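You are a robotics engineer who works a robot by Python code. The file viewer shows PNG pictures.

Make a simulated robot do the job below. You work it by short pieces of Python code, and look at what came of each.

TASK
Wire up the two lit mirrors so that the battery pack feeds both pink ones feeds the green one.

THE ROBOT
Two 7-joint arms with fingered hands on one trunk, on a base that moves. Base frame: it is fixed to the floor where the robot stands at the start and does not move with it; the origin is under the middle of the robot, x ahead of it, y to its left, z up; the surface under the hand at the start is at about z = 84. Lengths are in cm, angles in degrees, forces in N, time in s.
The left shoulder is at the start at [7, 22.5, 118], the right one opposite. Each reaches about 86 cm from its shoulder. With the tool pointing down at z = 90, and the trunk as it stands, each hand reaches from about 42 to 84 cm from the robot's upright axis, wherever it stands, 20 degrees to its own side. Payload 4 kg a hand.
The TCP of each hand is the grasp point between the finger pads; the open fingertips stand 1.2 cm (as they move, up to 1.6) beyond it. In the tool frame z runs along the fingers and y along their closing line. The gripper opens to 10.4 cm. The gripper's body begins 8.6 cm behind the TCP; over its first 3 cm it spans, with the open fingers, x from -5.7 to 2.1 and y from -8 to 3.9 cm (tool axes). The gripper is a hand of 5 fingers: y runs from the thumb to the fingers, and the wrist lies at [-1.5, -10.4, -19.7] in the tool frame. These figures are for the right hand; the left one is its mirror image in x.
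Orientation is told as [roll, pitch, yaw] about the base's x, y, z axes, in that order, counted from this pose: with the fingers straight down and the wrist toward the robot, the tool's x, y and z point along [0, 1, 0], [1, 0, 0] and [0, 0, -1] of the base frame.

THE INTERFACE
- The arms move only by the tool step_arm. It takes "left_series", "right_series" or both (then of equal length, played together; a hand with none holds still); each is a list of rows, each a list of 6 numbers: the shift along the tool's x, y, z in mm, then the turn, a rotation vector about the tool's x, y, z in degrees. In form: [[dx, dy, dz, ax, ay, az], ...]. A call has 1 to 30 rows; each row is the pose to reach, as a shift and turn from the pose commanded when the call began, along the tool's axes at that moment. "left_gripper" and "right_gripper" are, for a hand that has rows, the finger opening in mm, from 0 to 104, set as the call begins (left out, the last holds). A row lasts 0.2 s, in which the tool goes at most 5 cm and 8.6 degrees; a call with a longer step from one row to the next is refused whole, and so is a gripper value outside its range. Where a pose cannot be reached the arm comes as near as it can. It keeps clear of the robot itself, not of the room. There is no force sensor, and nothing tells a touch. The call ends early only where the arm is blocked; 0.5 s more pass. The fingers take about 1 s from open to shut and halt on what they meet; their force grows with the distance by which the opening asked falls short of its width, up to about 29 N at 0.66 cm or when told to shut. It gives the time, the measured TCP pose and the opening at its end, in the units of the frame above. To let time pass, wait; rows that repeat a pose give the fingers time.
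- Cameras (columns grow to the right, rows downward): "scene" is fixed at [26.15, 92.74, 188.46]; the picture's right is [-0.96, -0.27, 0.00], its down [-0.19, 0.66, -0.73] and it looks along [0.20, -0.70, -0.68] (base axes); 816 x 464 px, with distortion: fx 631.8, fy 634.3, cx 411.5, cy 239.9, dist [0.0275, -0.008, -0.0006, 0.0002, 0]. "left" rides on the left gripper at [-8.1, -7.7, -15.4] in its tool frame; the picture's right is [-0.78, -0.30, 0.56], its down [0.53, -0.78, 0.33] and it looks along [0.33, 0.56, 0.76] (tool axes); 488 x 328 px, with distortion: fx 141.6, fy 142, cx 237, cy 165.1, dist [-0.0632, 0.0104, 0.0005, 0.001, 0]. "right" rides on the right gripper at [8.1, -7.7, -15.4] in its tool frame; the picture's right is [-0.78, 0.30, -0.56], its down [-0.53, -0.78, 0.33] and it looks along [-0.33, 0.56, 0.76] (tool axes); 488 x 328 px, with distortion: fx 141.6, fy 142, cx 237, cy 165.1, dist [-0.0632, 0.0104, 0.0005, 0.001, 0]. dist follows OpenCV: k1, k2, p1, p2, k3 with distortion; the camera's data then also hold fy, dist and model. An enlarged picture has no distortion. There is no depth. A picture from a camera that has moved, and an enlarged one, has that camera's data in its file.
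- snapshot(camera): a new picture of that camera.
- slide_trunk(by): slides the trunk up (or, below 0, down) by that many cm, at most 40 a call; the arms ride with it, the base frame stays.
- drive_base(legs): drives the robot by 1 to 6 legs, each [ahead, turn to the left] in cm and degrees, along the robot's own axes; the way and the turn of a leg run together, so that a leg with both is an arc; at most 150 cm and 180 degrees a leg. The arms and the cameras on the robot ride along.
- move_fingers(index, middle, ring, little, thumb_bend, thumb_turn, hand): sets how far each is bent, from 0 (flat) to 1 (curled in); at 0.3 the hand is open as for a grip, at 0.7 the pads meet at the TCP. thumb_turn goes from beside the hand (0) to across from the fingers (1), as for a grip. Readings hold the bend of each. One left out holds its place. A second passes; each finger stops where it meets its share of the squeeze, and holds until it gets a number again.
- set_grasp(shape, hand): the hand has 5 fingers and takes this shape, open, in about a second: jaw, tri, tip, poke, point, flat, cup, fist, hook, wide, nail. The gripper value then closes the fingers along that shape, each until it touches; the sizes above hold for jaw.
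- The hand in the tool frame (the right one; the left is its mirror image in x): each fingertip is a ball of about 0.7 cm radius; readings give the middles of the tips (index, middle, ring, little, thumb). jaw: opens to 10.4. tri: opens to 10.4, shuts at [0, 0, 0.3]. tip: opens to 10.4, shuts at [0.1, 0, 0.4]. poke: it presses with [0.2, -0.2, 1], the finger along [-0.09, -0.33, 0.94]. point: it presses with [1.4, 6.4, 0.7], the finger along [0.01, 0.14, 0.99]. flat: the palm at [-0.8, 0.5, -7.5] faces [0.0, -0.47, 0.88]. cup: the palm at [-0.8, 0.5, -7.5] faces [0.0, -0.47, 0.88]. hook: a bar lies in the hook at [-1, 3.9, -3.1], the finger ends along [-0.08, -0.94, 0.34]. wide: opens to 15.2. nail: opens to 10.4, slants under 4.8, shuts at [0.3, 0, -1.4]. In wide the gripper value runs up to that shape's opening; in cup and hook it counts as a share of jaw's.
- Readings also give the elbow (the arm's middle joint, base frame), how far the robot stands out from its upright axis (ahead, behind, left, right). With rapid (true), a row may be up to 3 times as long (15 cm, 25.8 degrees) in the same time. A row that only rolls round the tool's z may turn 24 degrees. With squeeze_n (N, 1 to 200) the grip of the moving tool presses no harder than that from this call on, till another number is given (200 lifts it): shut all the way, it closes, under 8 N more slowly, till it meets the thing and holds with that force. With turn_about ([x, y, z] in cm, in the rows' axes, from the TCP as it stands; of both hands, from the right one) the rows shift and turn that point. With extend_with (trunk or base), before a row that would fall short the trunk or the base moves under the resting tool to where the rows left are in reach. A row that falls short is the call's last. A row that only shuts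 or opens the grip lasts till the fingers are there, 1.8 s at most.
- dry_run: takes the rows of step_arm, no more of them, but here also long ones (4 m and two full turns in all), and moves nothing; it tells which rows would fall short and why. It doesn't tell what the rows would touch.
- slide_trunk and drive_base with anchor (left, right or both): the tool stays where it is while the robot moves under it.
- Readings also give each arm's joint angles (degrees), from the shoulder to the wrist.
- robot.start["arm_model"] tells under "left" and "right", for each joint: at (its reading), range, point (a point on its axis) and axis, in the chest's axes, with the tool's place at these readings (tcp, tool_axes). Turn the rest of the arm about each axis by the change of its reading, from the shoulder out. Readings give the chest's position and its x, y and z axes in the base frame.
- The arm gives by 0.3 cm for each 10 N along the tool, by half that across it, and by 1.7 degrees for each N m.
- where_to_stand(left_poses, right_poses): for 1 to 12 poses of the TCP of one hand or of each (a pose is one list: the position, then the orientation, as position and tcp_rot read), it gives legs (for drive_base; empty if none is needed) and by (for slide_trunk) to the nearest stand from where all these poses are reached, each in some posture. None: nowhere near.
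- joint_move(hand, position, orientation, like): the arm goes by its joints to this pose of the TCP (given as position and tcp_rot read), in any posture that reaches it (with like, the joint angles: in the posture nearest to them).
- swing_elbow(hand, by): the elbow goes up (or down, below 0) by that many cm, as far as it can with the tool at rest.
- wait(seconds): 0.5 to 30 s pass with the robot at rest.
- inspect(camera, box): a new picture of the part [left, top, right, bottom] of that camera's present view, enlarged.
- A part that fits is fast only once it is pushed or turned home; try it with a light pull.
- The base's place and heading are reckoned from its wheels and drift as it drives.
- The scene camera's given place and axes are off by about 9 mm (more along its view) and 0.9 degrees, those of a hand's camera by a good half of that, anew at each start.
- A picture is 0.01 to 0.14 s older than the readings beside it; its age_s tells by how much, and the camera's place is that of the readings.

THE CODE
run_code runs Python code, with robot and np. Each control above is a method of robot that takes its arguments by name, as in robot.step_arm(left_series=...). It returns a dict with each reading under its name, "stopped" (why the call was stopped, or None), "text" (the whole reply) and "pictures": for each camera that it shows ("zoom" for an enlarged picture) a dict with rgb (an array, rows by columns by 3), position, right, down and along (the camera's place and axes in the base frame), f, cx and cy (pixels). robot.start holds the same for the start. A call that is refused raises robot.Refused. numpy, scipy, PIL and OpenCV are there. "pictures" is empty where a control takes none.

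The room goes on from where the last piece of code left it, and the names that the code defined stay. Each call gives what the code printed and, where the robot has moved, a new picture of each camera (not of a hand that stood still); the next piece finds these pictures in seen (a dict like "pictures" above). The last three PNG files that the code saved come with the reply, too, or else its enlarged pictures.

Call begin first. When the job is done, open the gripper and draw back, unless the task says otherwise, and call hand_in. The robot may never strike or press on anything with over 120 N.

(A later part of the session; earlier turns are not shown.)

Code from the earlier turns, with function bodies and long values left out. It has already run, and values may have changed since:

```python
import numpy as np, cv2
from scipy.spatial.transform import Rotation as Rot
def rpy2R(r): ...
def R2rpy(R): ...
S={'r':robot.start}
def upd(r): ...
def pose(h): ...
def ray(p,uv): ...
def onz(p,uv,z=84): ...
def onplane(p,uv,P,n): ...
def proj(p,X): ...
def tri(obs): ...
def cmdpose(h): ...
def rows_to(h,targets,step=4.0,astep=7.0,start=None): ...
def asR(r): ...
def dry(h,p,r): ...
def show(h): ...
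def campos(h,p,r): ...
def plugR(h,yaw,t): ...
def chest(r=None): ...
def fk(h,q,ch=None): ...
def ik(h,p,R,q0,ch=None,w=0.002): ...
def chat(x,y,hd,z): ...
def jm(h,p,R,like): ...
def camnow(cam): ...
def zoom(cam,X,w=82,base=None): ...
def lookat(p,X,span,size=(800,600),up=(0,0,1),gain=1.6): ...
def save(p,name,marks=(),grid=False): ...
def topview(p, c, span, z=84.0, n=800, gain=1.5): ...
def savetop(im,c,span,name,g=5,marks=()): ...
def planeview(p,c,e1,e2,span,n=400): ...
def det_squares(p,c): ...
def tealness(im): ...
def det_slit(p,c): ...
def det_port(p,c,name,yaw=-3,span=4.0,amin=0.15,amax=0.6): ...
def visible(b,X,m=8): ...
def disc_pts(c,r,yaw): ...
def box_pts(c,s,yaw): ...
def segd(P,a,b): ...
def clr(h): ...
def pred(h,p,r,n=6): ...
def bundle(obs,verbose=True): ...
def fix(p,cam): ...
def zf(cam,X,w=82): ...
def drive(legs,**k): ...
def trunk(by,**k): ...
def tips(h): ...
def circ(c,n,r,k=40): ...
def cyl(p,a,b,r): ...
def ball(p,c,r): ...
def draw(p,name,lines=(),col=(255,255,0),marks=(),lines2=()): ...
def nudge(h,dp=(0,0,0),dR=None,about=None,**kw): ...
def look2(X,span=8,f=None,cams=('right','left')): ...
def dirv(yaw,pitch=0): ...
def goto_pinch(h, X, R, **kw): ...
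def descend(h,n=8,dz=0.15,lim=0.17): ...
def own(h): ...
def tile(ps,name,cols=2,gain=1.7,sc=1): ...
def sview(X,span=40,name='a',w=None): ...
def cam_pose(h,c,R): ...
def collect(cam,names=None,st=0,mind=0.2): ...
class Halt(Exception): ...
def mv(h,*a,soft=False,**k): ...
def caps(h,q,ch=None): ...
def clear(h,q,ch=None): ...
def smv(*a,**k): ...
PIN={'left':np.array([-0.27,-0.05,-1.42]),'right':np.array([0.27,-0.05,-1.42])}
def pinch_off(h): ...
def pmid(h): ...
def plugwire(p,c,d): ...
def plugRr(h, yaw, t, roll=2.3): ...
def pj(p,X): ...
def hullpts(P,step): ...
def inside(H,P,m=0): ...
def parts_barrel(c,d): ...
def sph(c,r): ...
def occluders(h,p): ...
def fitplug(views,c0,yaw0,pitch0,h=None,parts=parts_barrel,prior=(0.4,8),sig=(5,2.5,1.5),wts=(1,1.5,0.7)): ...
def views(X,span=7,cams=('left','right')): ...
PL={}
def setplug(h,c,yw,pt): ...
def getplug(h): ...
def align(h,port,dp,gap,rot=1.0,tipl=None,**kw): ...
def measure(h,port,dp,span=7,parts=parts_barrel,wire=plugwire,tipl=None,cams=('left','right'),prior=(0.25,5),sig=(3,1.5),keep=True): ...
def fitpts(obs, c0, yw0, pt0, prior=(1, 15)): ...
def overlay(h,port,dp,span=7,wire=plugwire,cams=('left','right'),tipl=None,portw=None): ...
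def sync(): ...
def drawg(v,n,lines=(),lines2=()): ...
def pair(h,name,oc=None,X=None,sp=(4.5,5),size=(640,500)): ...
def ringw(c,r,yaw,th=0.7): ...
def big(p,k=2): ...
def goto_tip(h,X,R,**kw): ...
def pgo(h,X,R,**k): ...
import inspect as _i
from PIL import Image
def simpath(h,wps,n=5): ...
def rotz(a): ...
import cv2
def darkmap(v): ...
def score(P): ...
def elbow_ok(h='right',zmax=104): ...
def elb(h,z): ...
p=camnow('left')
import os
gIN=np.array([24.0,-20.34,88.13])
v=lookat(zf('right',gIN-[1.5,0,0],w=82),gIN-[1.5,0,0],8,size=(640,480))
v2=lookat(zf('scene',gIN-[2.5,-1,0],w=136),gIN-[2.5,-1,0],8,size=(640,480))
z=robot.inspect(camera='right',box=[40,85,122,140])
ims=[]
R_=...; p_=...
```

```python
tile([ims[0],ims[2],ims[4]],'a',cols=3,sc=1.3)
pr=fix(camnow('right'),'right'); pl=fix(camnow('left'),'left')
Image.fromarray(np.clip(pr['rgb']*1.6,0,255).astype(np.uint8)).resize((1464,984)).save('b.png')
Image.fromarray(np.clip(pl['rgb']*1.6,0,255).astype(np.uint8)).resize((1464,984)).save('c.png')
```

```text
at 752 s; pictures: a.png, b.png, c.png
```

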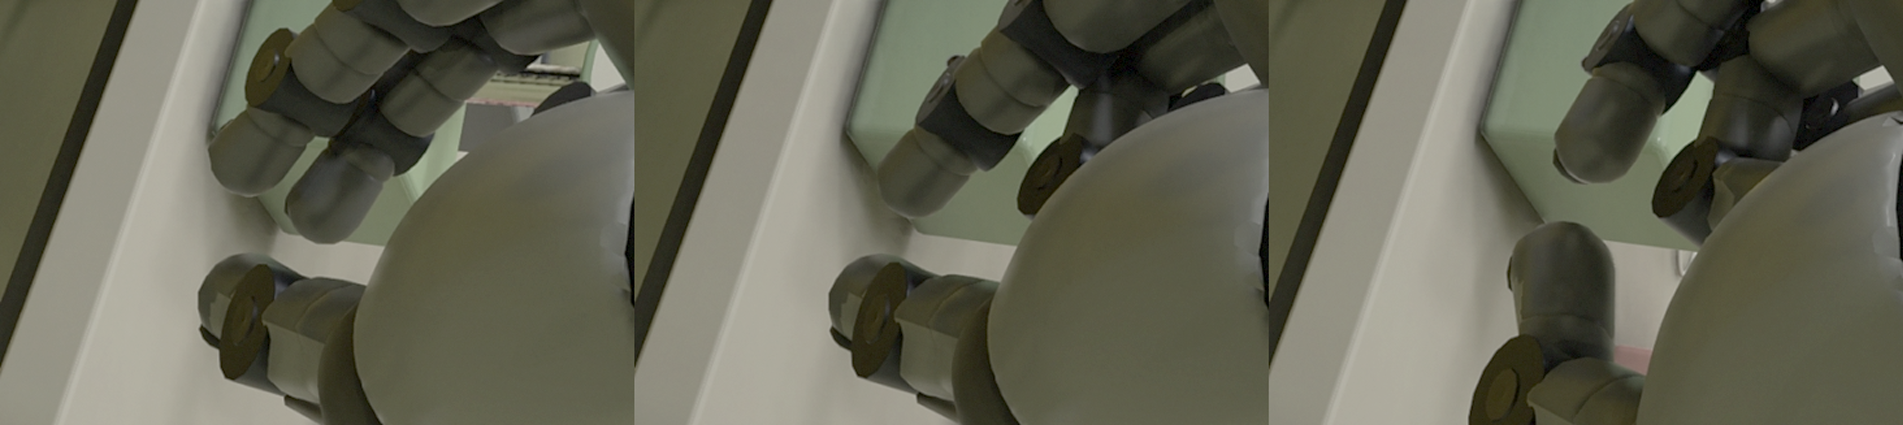

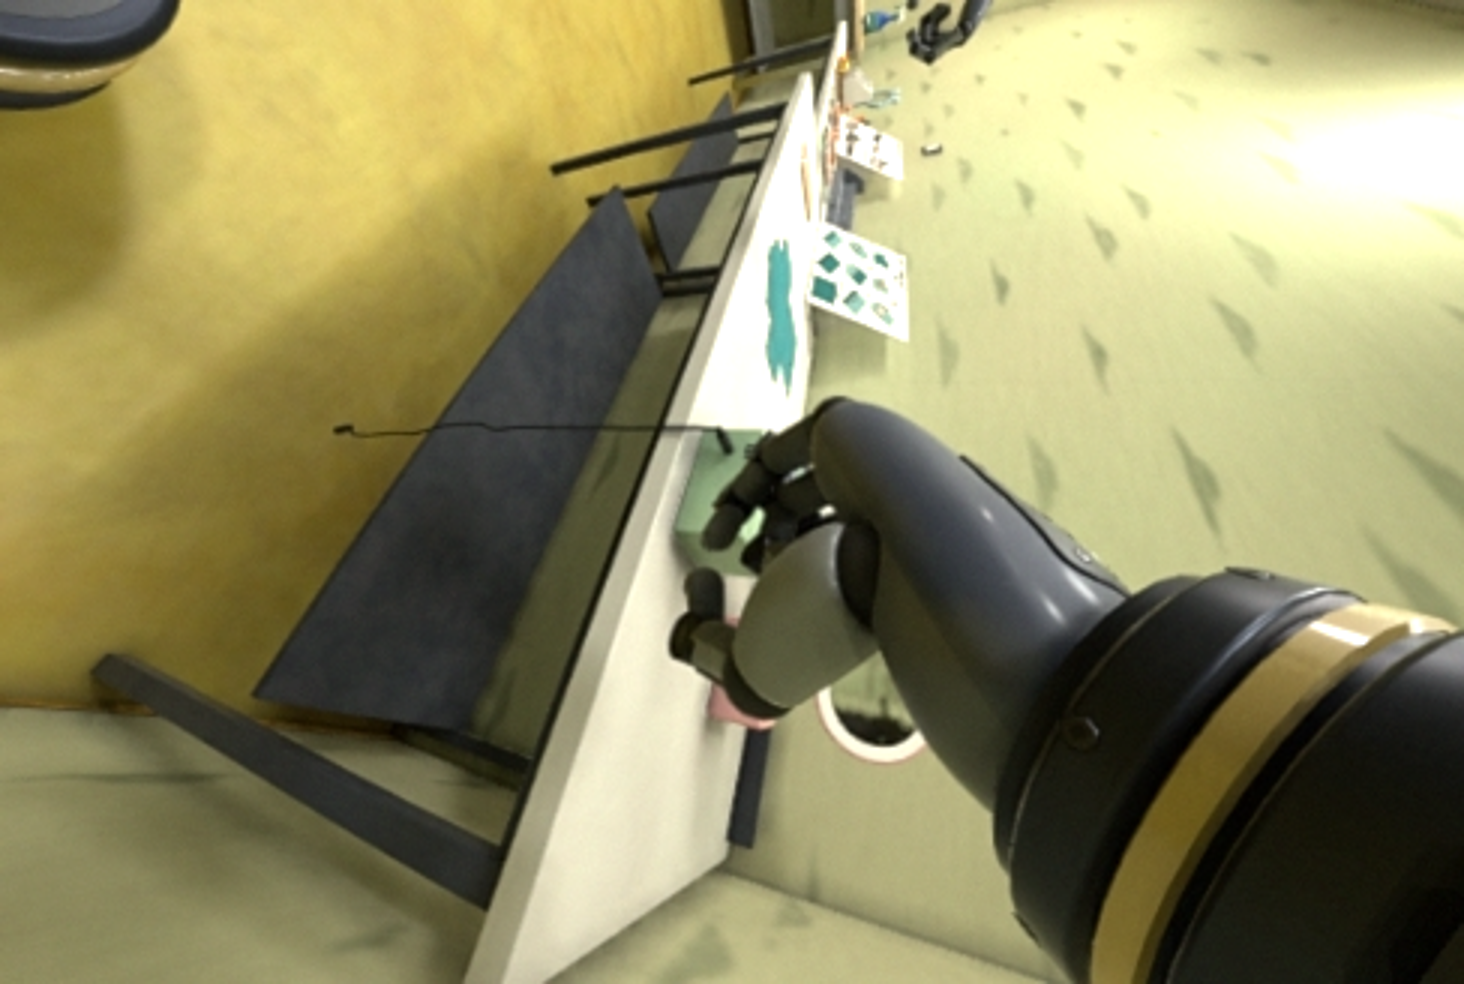

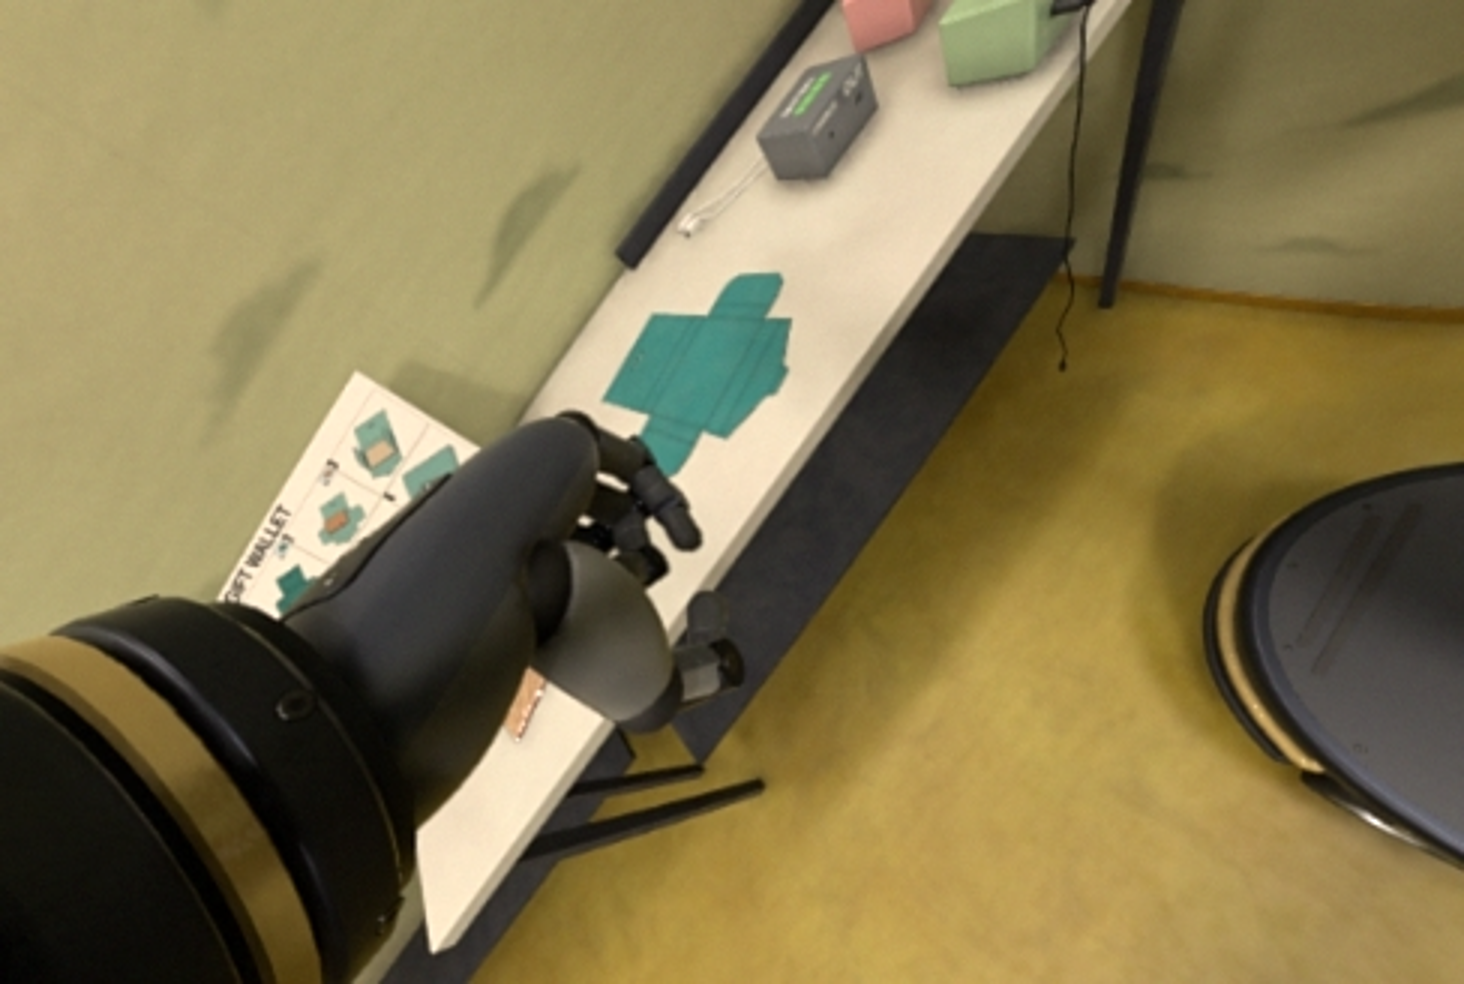

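```python
for n,a,b in [('shelf R',(255,695),(1074,240)),('plug',(340,431),(1062,366)),('leg',(100,675),(1105,305)),('shelf L',(617,187),(700,765))]:
    print(n,tri([(pr,np.array(a)/3-0.33),(pl,np.array(b)/3-0.33)]))
```

```text
shelf R (array([ 33.47, -58.  ,  21.45]), [0.34, 0.34])
plug (array([ 20.59, -20.32,  27.21]), [0.15, 0.15])
leg (array([ 25.99, -61.39,  -3.12]), [0.23, 0.23])
shelf L (array([42.9 , 97.01, 20.88]), [0.22, 0.22])
at 752 s; pictures: none, as the robot has not moved
```

```python
upd(robot.set_grasp(shape='tip',hand='right'))
p_,R_=cmdpose('right'); mv('right',p_,R_,grip=30,quiet=True)
trunk(-40); trunk(-10)
def vertR(h,fy,t):
    f=dirv(fy); ez=np.array([0,0,1.]); t=np.radians(t)
    z=f*np.cos(t)-ez*np.sin(t); x=f*np.sin(t)+ez*np.cos(t)
    if h=='left': x=-x
    return np.stack([x,np.cross(z,x),z],1)
show('right'); show('left')
PIN['right']=np.array([0.03,-0.1,0.35]); PINNAIL=np.array([0.27,-0.05,-1.42])
simpath('right',[((8,-28,38),plugRr('right',-10,40)),((8,-24,33),vertR('right',20,35)),((20.6,-20.3,27.5),vertR('right',20,35))],n=10)
```

```text
chest [-42.75, 2.76, 80.92] None
chest [-42.77, 2.84, 70.83] None
right [6.12, -38.86, 45.05] [-39.9, -2.4, 80.4] open 2.86 J [-9.2, 51.0, 25.3, 107.0, 90.0, -69.4, -94.3] el [-36.42, -45.79, 50.72] t 762.5 stop None
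left [10.42, 43.98, 53.75] [-0.2, -2.3, -29.5] open 1.91 J [62.9, 78.1, -54.2, 97.2, 95.6, -61.6, -15.0] el [-28.32, 57.48, 67.87] t 762.5 stop None
(8, -28, 38) worst 5.3 ('upper', 'rwall') q [ -5.  42.   7. 113.  71. -59. -85.] err 0.0 elbow [-35.2 -41.7  46.3]
(8, -24, 33) worst 11.7 ('upper', 'rwall') q [-12. -23.  19. 118. -13. -36.  62.] err 0.0 elbow [-39.9  -7.3  40.5]
(20.6, -20.3, 27.5) worst 27.8 ('upper', 'left upper') q [ 10. -23.  23.  87. -33. -25.  76.] err 0.0 elbow [-28.7  -7.3  40.9]
at 762 s; pictures: scene, right, left
```

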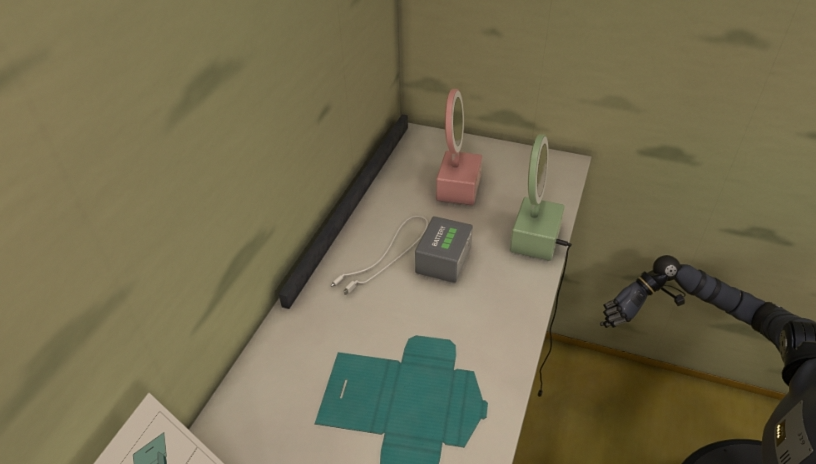

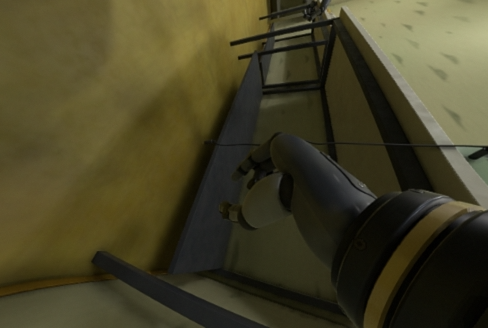

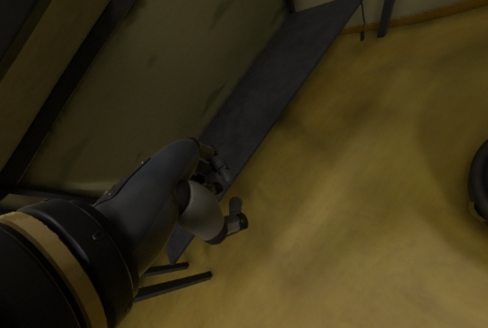

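```python
FY=55; TT=35; Rv=vertR('right',FY,TT)
PG=np.array([20.6,-20.3,27.6])
simpath('right',[((8,-33,38),plugRr('right',-10,40)),(PG-11*dirv(FY)+[-3,0,3],Rv),(PG,Rv)],n=10)
pgo('right',(8,-33,38),plugRr('right',-10,40),minc=3)
pgo('right',PG-11*dirv(FY)+[-3,0,3],Rv,minc=3)
Rl=rpy2R([0,-10,-55])
print(pred('left',(14,12,36),Rl))
smv('left',(14,12,36),Rl,minc=6)
```

```text
(8, -33, 38) worst 5.3 ('upper', 'rwall') q [ -6.  44.  12. 108.  79. -61. -93.] err 0.0 elbow [-35.8 -42.9  47.4]
[ 11.29 -29.31  30.6 ] worst 9.2 ('upper', 'rwall') q [ -3.   7.  27.  98.  51. -51.  17.] err 0.0 elbow [-35.  -24.2  38.1]
[ 20.6 -20.3  27.6] worst 17.9 ('fore', 'rwall') q [ 11.  -2.  19.  82.  38. -41.  17.] err 0.0 elbow [-27.4 -19.2  38.8]
right [7.78, -32.8, 38.27] [-39.7, -2.3, 79.8] open 2.86 J [-6.8, 44.5, 12.3, 108.3, 79.2, -60.7, -92.1] el [-36.0, -42.72, 47.64] t 764.1 stop None
   clear [(7.8, 'upper', 'rwall'), (9.3, 'fore', 'rwall'), (13.9, 'wrist', 'rwall')]
right [10.89, -29.79, 30.69] [54.8, 0.0, -35.1] open 2.86 J [-5.8, 12.0, 21.9, 98.5, 52.7, -45.8, 21.9] el [-36.53, -27.03, 38.43] t 772.1 stop None
   clear [(17.0, 'fore', 'rwall'), (17.9, 'wrist', 'rwall'), (20.3, 'cam', 'rwall')]
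((18.7, 'wrist', 'table'), array([ 53.,  40., -68.,  94.,  71., -42., -11.]), np.float64(0.0), array([-14.85,  45.72,  55.6 ]))
left [13.76, 11.49, 36.09] [-0.3, -9.8, -54.9] open 1.91 J [52.0, 39.9, -66.7, 94.1, 69.9, -42.6, -11.0] el [-14.94, 45.54, 55.04] t 777.9 stop None
   clear [(24.3, 'fore', 'table'), (25.2, 'wrist', 'table'), (27.6, 'cam', 'table')]
at 778 s; pictures: scene, right, left
```

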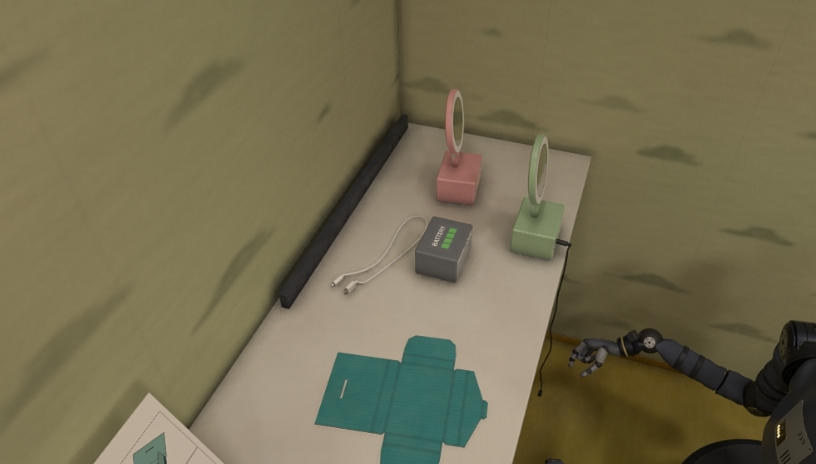

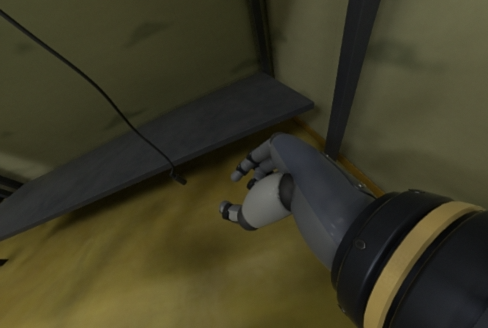

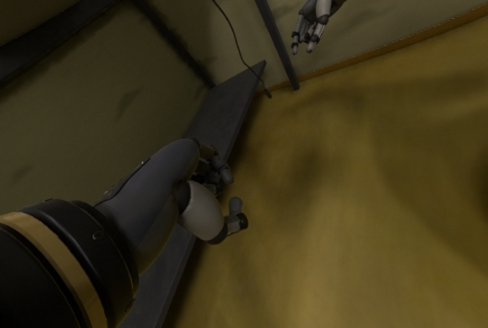

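```python
def gv(v,g=2.2):
    w=dict(v); w['rgb']=np.clip(v['rgb'].astype(float)*g,0,255).astype(np.uint8); return w
v1=views(PG+[0,0,0.5],span=10)
upd(robot.wait(seconds=0.6))
v2=views(PG+[0,0,0.5],span=10)
tile(v1+v2,'a',gain=2.8)
print(fitplug(v1,PG-[0,0,0.3],0,-89)); print(fitplug(v2,PG-[0,0,0.3],0,-89))
```

```text
(array([ 20.41, -20.35,  27.79]), np.float64(2.7619769787709663), np.float64(-94.1946862581838), np.float64(83.13836227936834))
(array([ 20.28, -20.14,  27.41]), np.float64(-4.446239815898937), np.float64(-78.34230617185399), np.float64(78.0721625311941))
at 779 s; pictures: scene, a.png
```

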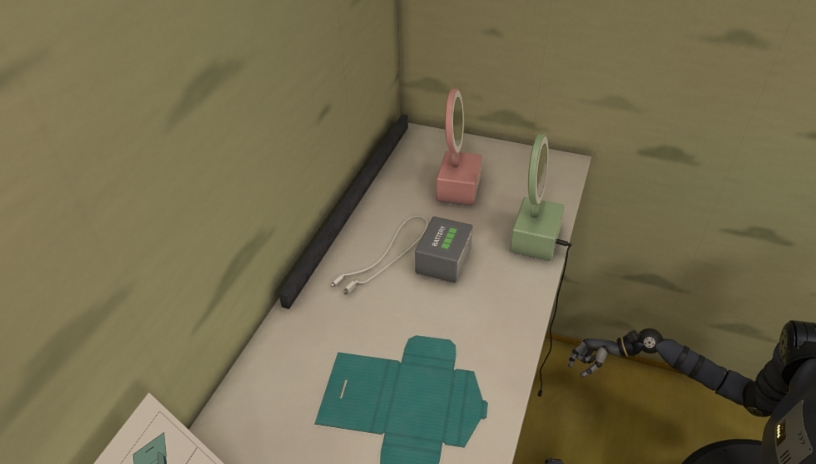

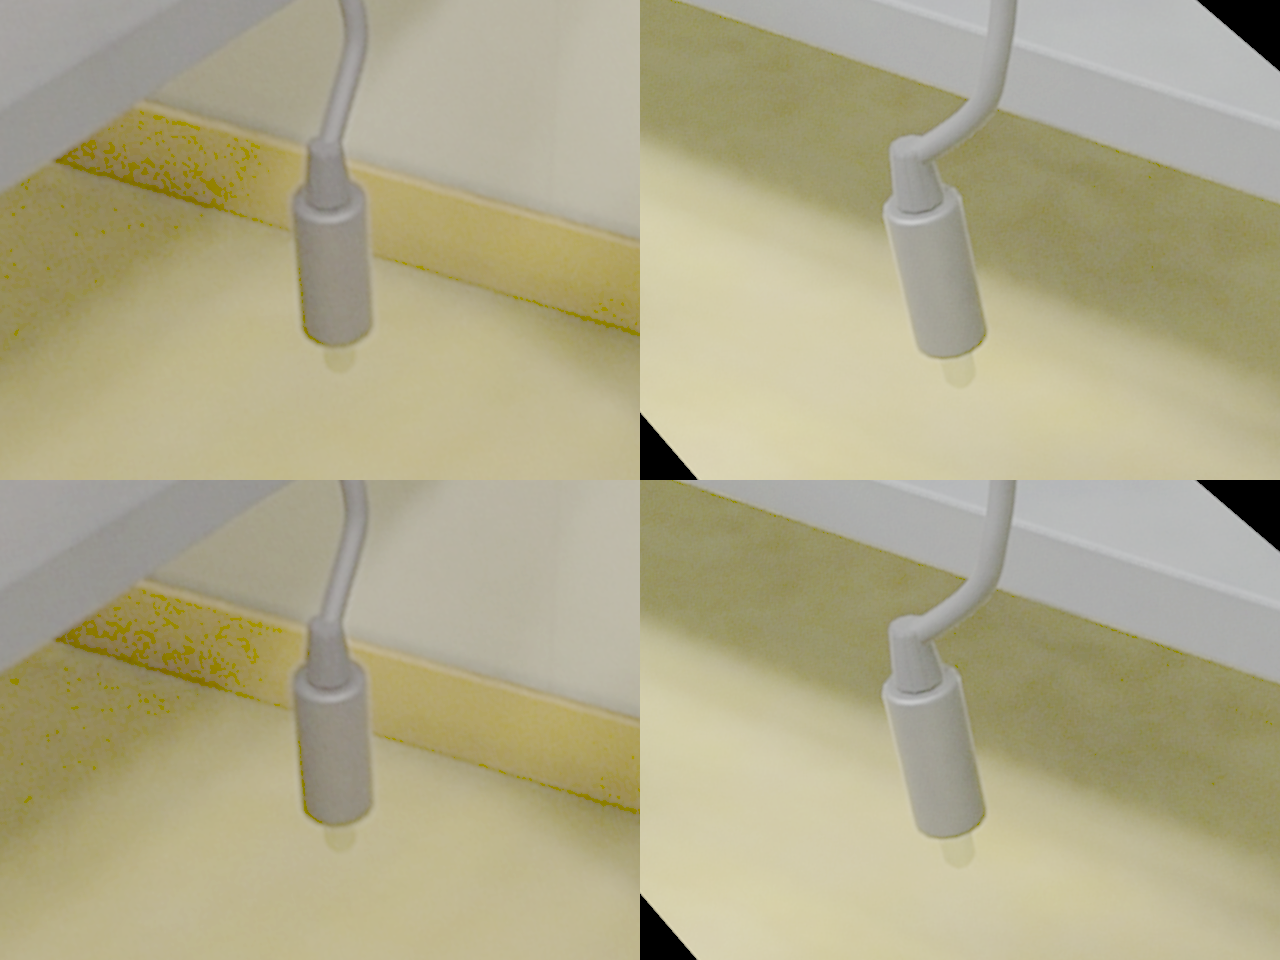

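```python
A=tri([(v1[0],(324,148)),(v1[1],(268,146))]); B=tri([(v1[0],(340,362)),(v1[1],(319,377))])
A2=tri([(v1[0],(329,200)),(v1[1],(283,205))]); B2=tri([(v1[0],(337,325)),(v1[1],(311,335))])
print(A,B,A2,B2)
dd=B[0]-A[0]; print(np.linalg.norm(dd),dd/np.linalg.norm(dd)); dd2=B2[0]-A2[0]; print(np.linalg.norm(dd2),dd2/np.linalg.norm(dd2))
dd/=np.linalg.norm(dd)
yw_,pt_=np.degrees(np.arctan2(dd[1],dd[0])),np.degrees(np.arcsin(dd[2]))
r_=fitplug(v1,(A2[0]+B2[0])/2,yw_,pt_,prior=(0.2,5)); print(r_,yw_,pt_)
for v,n in zip(v1,'ab'): draw(v,n,lines=plugwire(v,r_[0],dirv(r_[1],r_[2])))
```

```text
(array([ 20.16, -19.69,  30.  ]), [0.08, 0.08]) (array([ 20.28, -20.51,  25.76]), [0.11, 0.11]) (array([ 20.19, -19.93,  28.99]), [0.09, 0.09]) (array([ 20.27, -20.36,  26.55]), [0.08, 0.08])
4.327338300129329 [ 0.03 -0.19 -0.98]
2.488343597840646 [ 0.03 -0.17 -0.98]
(array([ 20.24, -20.03,  27.92]), np.float64(-79.37388324959691), np.float64(-78.73417187019092), np.float64(101.38627263227492)) -81.44249935772083 -78.94494309823801
at 779 s; pictures: a.png, b.png
```

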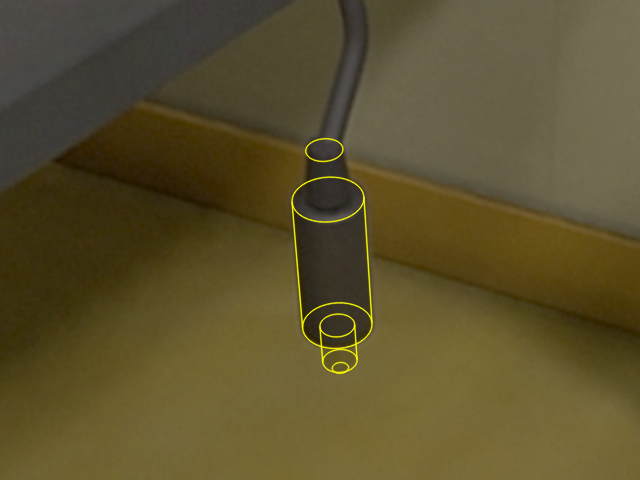

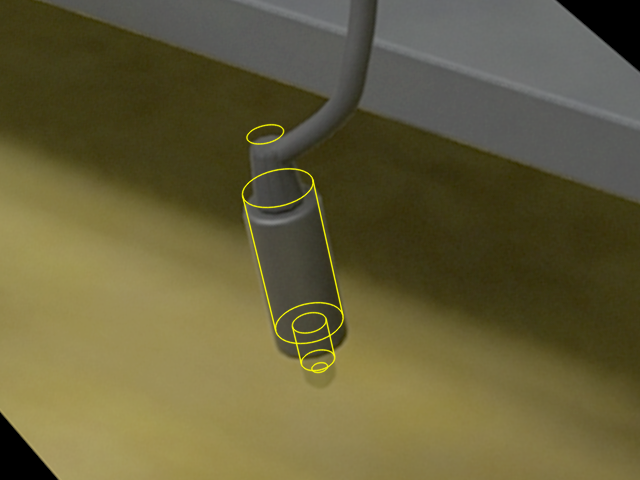

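```python
def rot_to(a,b):
    a=np.array(a,float)/np.linalg.norm(a); b=np.array(b,float)/np.linalg.norm(b); ax=np.cross(a,b); s_=np.linalg.norm(ax)
    return Rot.from_rotvec(ax/s_*np.arctan2(s_,a@b)).as_matrix() if s_>1e-9 else np.eye(3)
Cd=np.array([20.24,-20.13,27.75]); dd=np.array([0.03,-0.185,-0.98]); dd/=np.linalg.norm(dd)
TT=38
Rd=rot_to([0,0,-1],dd)@vertR('right',FY,TT)
nn=Rd@np.array([np.sin(np.radians(TT)),0,np.cos(np.radians(TT))])
PPd=Cd-0.6*dd
p_,R_=cmdpose('right'); mv('right',p_,R_,grip=24,quiet=True)
pgo('right',PPd-5*nn,Rd,minc=3)
pgo('right',PPd-2*nn,Rd,minc=3)
v1=views(PPd-nn,span=9)
for v,n in zip(v1,'ab'): draw(v,n,lines=plugwire(v,Cd,dd),marks=[pmid('right'),tips('right')[0],tips('right')[4]])
p_,R_=pose('right'); print(np.round((tips('right')-p_)@R_,2), (PPd-p_)@R_)
```

```text
right [16.98, -24.43, 29.12] [44.1, -7.6, -34.2] open 2.61 J [2.1, 11.4, 7.4, 94.0, 26.5, -38.4, 34.6] el [-32.24, -26.17, 38.74] t 781.2 stop None
   clear [(24.8, 'upper', 'rwall'), (25.2, 'fore', 'rwall'), (26.1, 'wrist', 'rwall')]
right [18.57, -21.93, 28.69] [44.1, -7.6, -34.2] open 2.61 J [4.5, 11.6, 2.4, 91.6, 20.9, -36.4, 41.4] el [-30.76, -26.13, 39.01] t 781.8 stop None
   clear [(25.0, 'upper', 'rwall'), (26.3, 'cam', 'left knuck'), (26.5, 'fore', 'rwall')]
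[[ 0.04  1.88  0.43]
 [-0.9  -0.31 -4.76]
 [-2.41 -0.73 -5.47]
 [-3.69 -0.88 -6.23]
 [-0.04 -1.95  0.3 ]] [1.53 0.24 2.02]
at 782 s; pictures: scene, right, a.png, b.png
```

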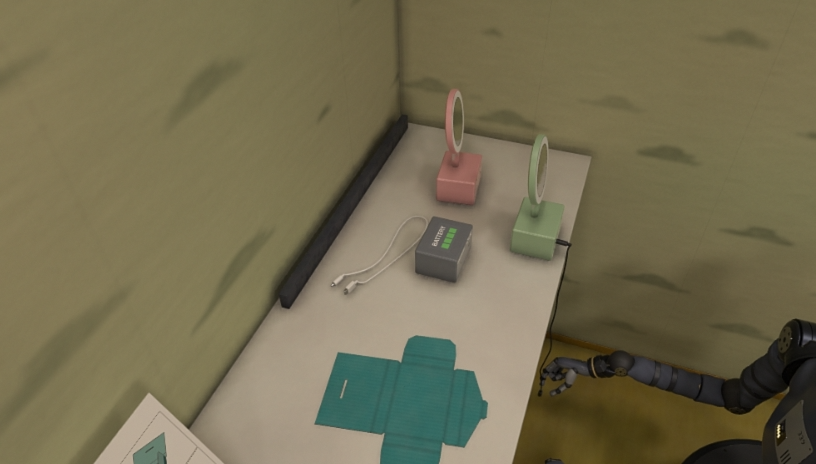

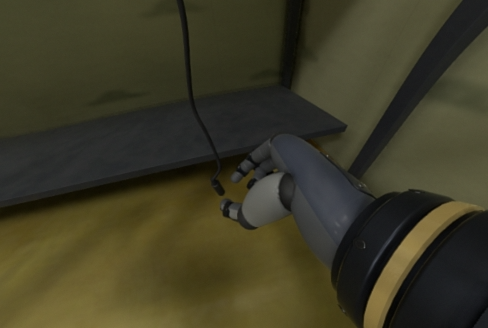

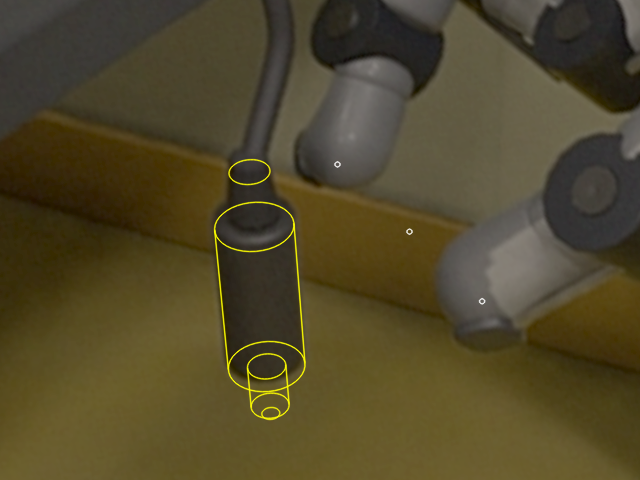

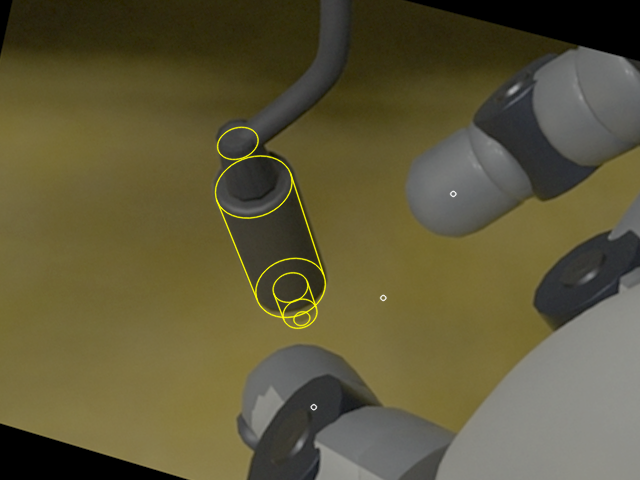

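```python
goto_pinch('right',PPd,Rd,step=0.6)
print(pmid('right')-PPd)
v1=views(PPd,span=8)
for v,n in zip(v1,'ab'): draw(v,n,lines=plugwire(v,Cd,dd),marks=[pmid('right'),tips('right')[0],tips('right')[4]])
p_,R_=pose('right'); print(np.round((tips('right')-p_)@R_,2), (PPd-p_)@R_)
```

```text
right [20.34, -20.24, 28.64] [44.1, -7.6, -34.2] open 2.61 J [7.6, 11.8, -1.3, 88.4, 17.2, -35.3, 46.2] el [-29.29, -26.16, 38.76] t 783.0 stop None
[0.21 0.04 0.06]
[[ 0.04  1.88  0.43]
 [-0.9  -0.31 -4.76]
 [-2.41 -0.73 -5.47]
 [-3.69 -0.88 -6.23]
 [-0.04 -1.95  0.3 ]] [-0.1  -0.26  0.27]
at 783 s; pictures: scene, right, a.png, b.png
```

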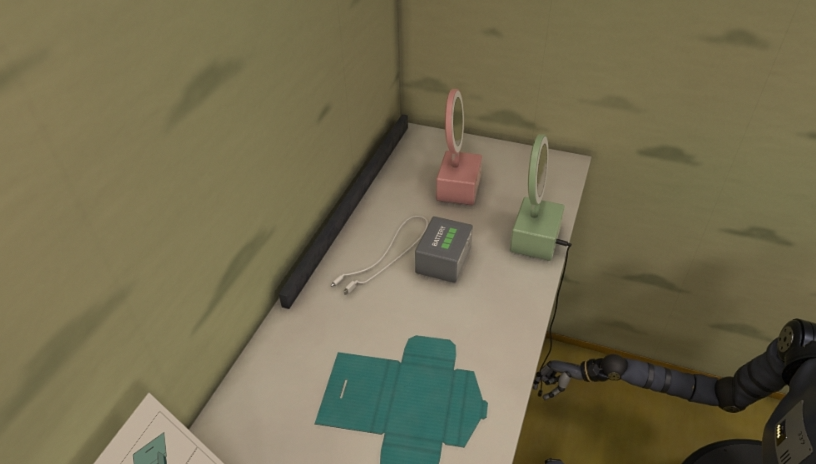

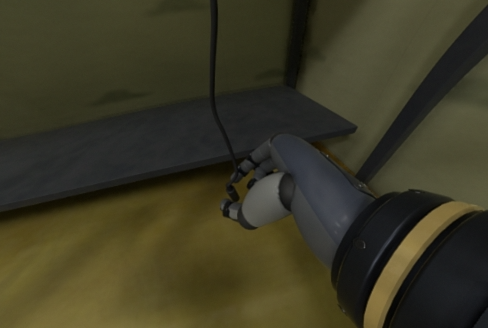

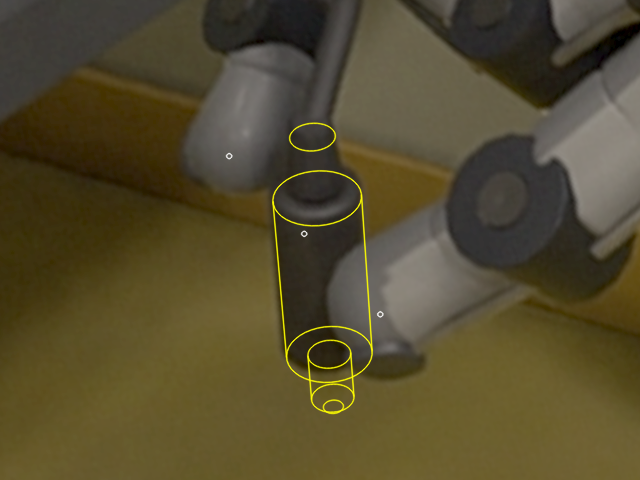

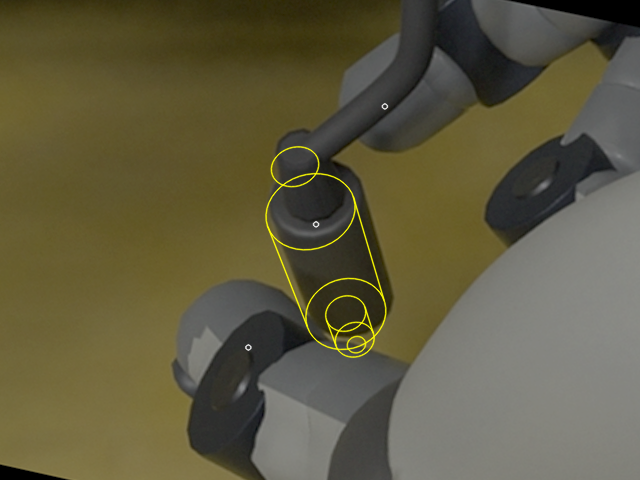

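```python
def off3(vs,duv,X):
    A_=[];b_=[]
    for v,(du,dv) in zip(vs,duv):
        s_=np.linalg.norm(X-v['position'])/v['f']
        A_+= [v['right'],v['down']]; b_+=[du*s_,dv*s_]
    o,res,_,_=np.linalg.lstsq(np.array(A_),np.array(b_),rcond=None); return o,np.array(A_)@o-np.array(b_)
o,res=off3(v1,[(14,9),(11,1)],PPd); print(o,res,'n',o@nn,'y',o@Rd[:,1],'along',o@dd)
nudge('right',o-(o@dd)*dd*0.5,quiet=True)
p_,R_=cmdpose('right'); mv('right',p_,R_,grip=17,hold=2,quiet=True)
v1=views(PPd,span=8)
for v,n in zip(v1,'ab'): draw(v,n,lines=plugwire(v,Cd,dd),marks=[pmid('right'),tips('right')[0],tips('right')[4]])
p_,R_=pose('right'); print(np.round((tips('right')-p_)@R_,2), (PPd-p_)@R_)
```

```text
[-0.05 -0.15 -0.12] [-0.07 -0.06  0.01  0.08] n -0.12853322406140918 y 0.029475752858314958 along 0.14780399380402945
[[ 0.07  1.11  0.31]
 [-0.97 -0.32 -5.59]
 [-2.54 -0.61 -6.25]
 [-3.51 -0.77 -6.93]
 [-0.01 -1.45  0.24]] [ 0.03 -0.26  0.33]
at 785 s; pictures: scene, right, a.png, b.png
```

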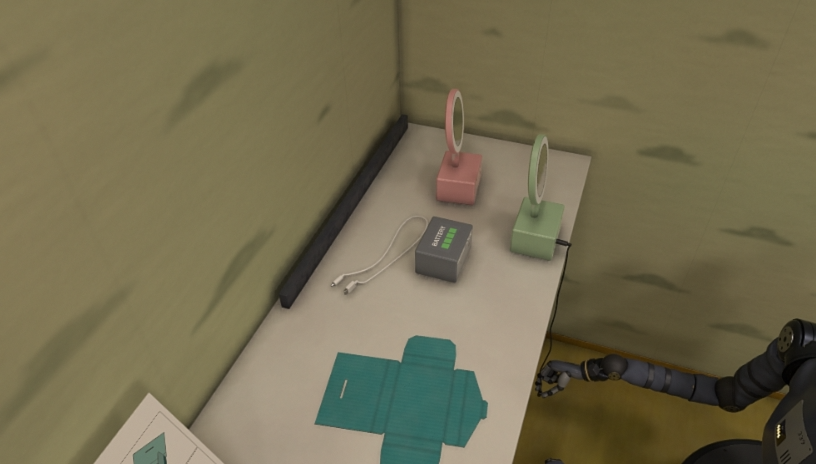

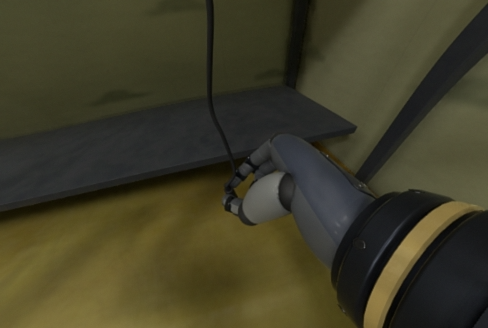

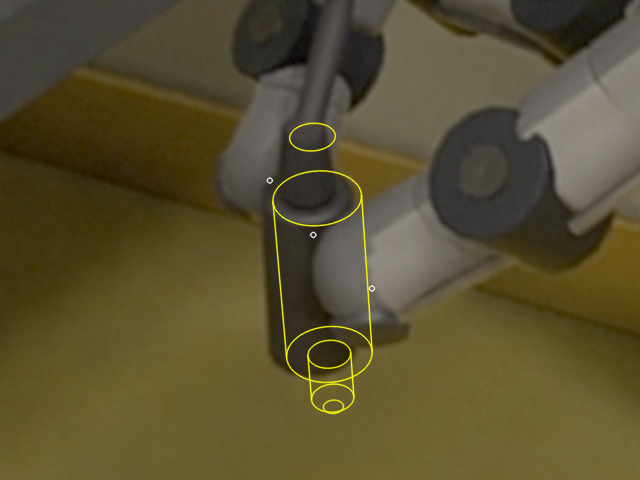

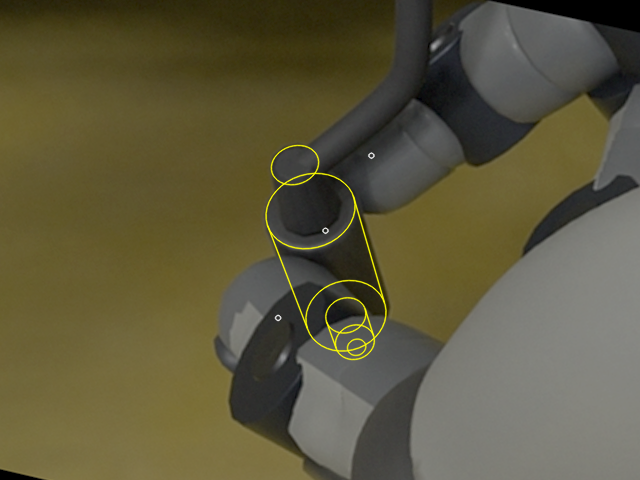

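```python
print(S['r']['right_opening'],S['r']['right_bend'])
p_,R_=cmdpose('right'); mv('right',p_,R_,grip=0,squeeze_n=6,hold=4)
def rep(h='right'):
    p_,R_=pose(h); T_=(tips(h)-p_)@R_; print('t',S['r']['clock'],'open',S['r'][h+'_opening'],np.round(T_[[0,4]].ravel(),2))
rep()
v1=views(PPd,span=7)
for v,n in zip(v1,'ab'): draw(gv(v,1.4),n,marks=[pmid('right'),tips('right')[0],tips('right')[4]])
ownA=own('right')
```

```text
1.43 [0.68, 0.99, 1.0, 1.0, 0.65, 1.0]
right [20.27, -20.36, 28.59] [44.1, -7.7, -34.2] open 1.23 J [7.5, 11.9, -1.2, 88.5, 17.3, -35.2, 46.2] el [-29.09, -26.3, 39.13] t 786.3 stop None
t 786.3 open 1.23 [ 0.08  1.    0.25 -0.06 -1.1   0.22]
at 786 s; pictures: scene, right, a.png, b.png
```

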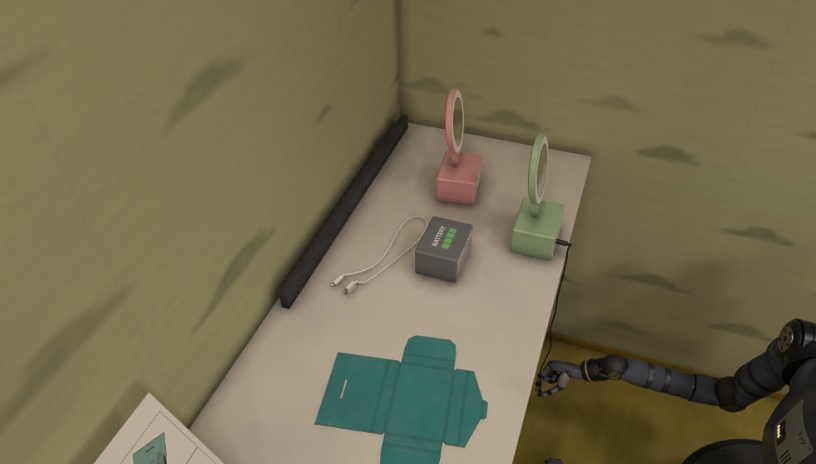

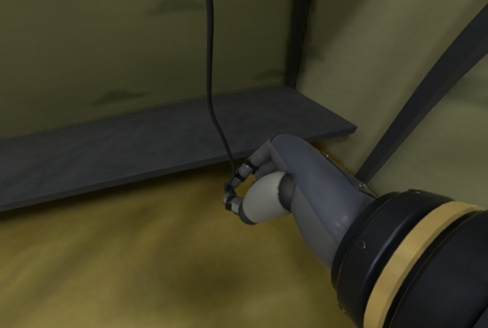

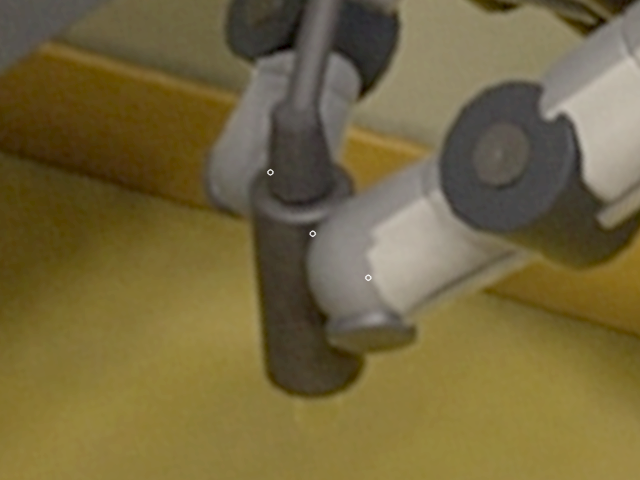

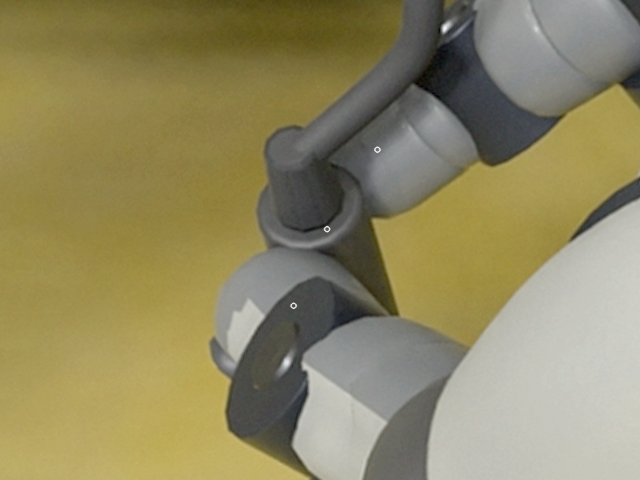

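```python
upd(robot.wait(seconds=12)); rep(); ownB=own('right'); lB=views(PPd,span=7,cams=('left',))[0]
p_,R_=cmdpose('right'); mv('right',p_,R_,grip=0,squeeze_n=12,hold=2,quiet=True); rep(); ownC=own('right')
upd(robot.wait(seconds=12)); rep(); ownD=own('right'); lD=views(PPd,span=7,cams=('left',))[0]
def crop(v,box=(110,60,330,270),s=2):
    im=v['rgb'][box[1]:box[3],box[0]:box[2]]; w=dict(v); im=cv2.resize(im,None,fx=s,fy=s,interpolation=cv2.INTER_CUBIC).copy()
    for x in range(0,im.shape[1],40): im[::8,x]=(255,255,0)
    for y in range(0,im.shape[0],40): im[y,::8]=(255,255,0)
    w['rgb']=im; return w
tile([crop(o) for o in (ownA,ownB,ownC,ownD)],'a',cols=4)
tile([v1[0],lB,lD],'b',cols=3)
```

```text
t 798.3 open 1.09 [ 0.08  0.96  0.35 -0.01 -1.15  0.2 ]
t 799.1 open 1.03 [ 0.17  0.99  0.35 -0.12 -1.02  0.09]
t 811.1 open 1.04 [ 0.14  1.    0.52  0.06 -1.04  0.1 ]
at 811 s; pictures: scene, a.png, b.png
```

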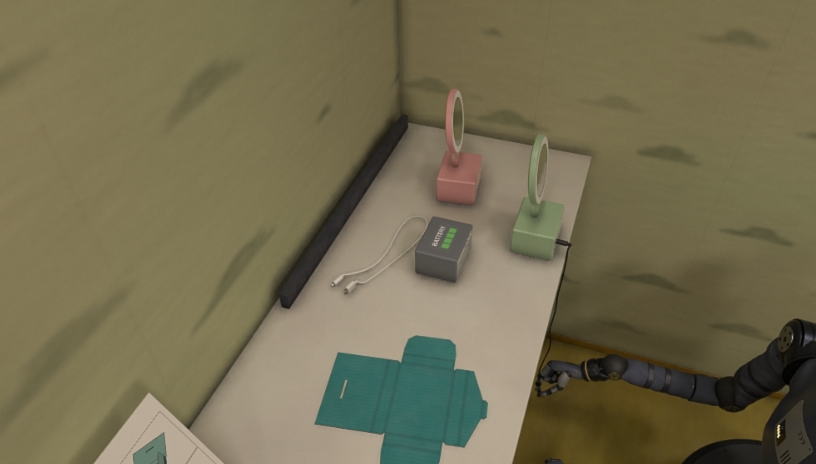

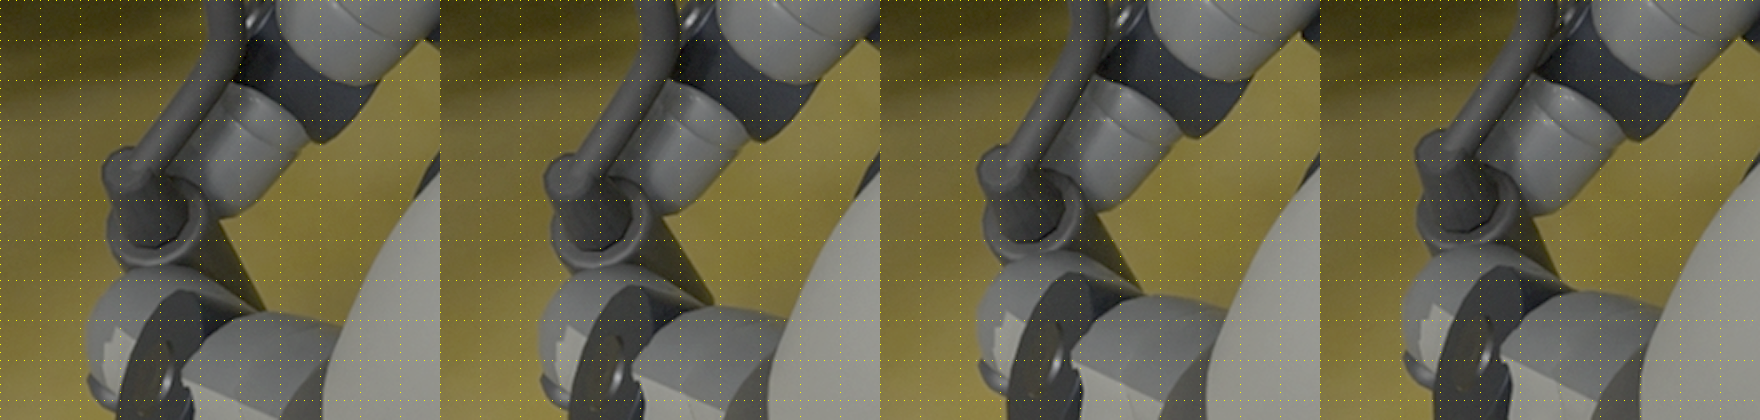

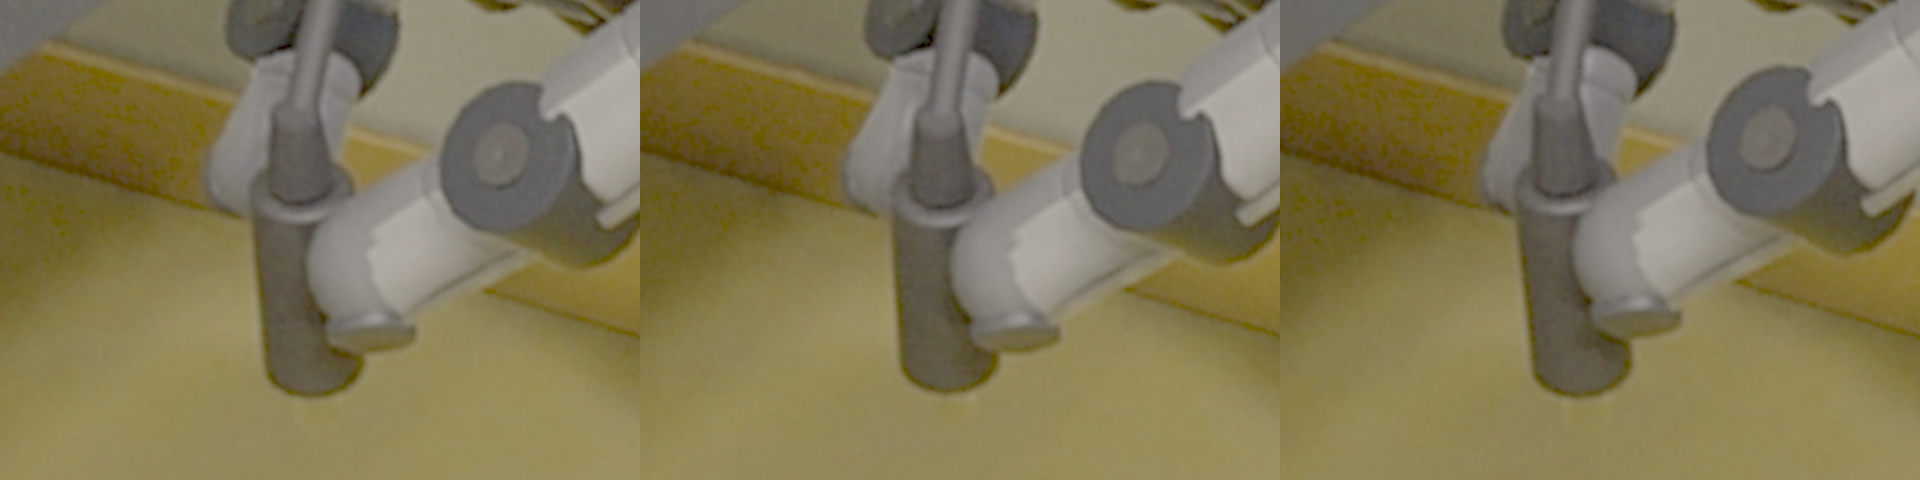

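```python
os_=[ownD]; ls_=[lD]
for i in range(2):
    upd(robot.wait(seconds=12)); rep(); os_.append(own('right')); ls_.append(views(PPd,span=7,cams=('left',))[0])
tile([crop(o) for o in os_],'a',cols=3)
tile(ls_,'b',cols=3)
```

```text
t 823.1 open 1.03 [ 0.14  1.    0.52 -0.03 -1.01  0.23]
t 835.1 open 1.03 [ 0.14  1.    0.52 -0.03 -1.01  0.23]
at 835 s; pictures: scene, a.png, b.png
```

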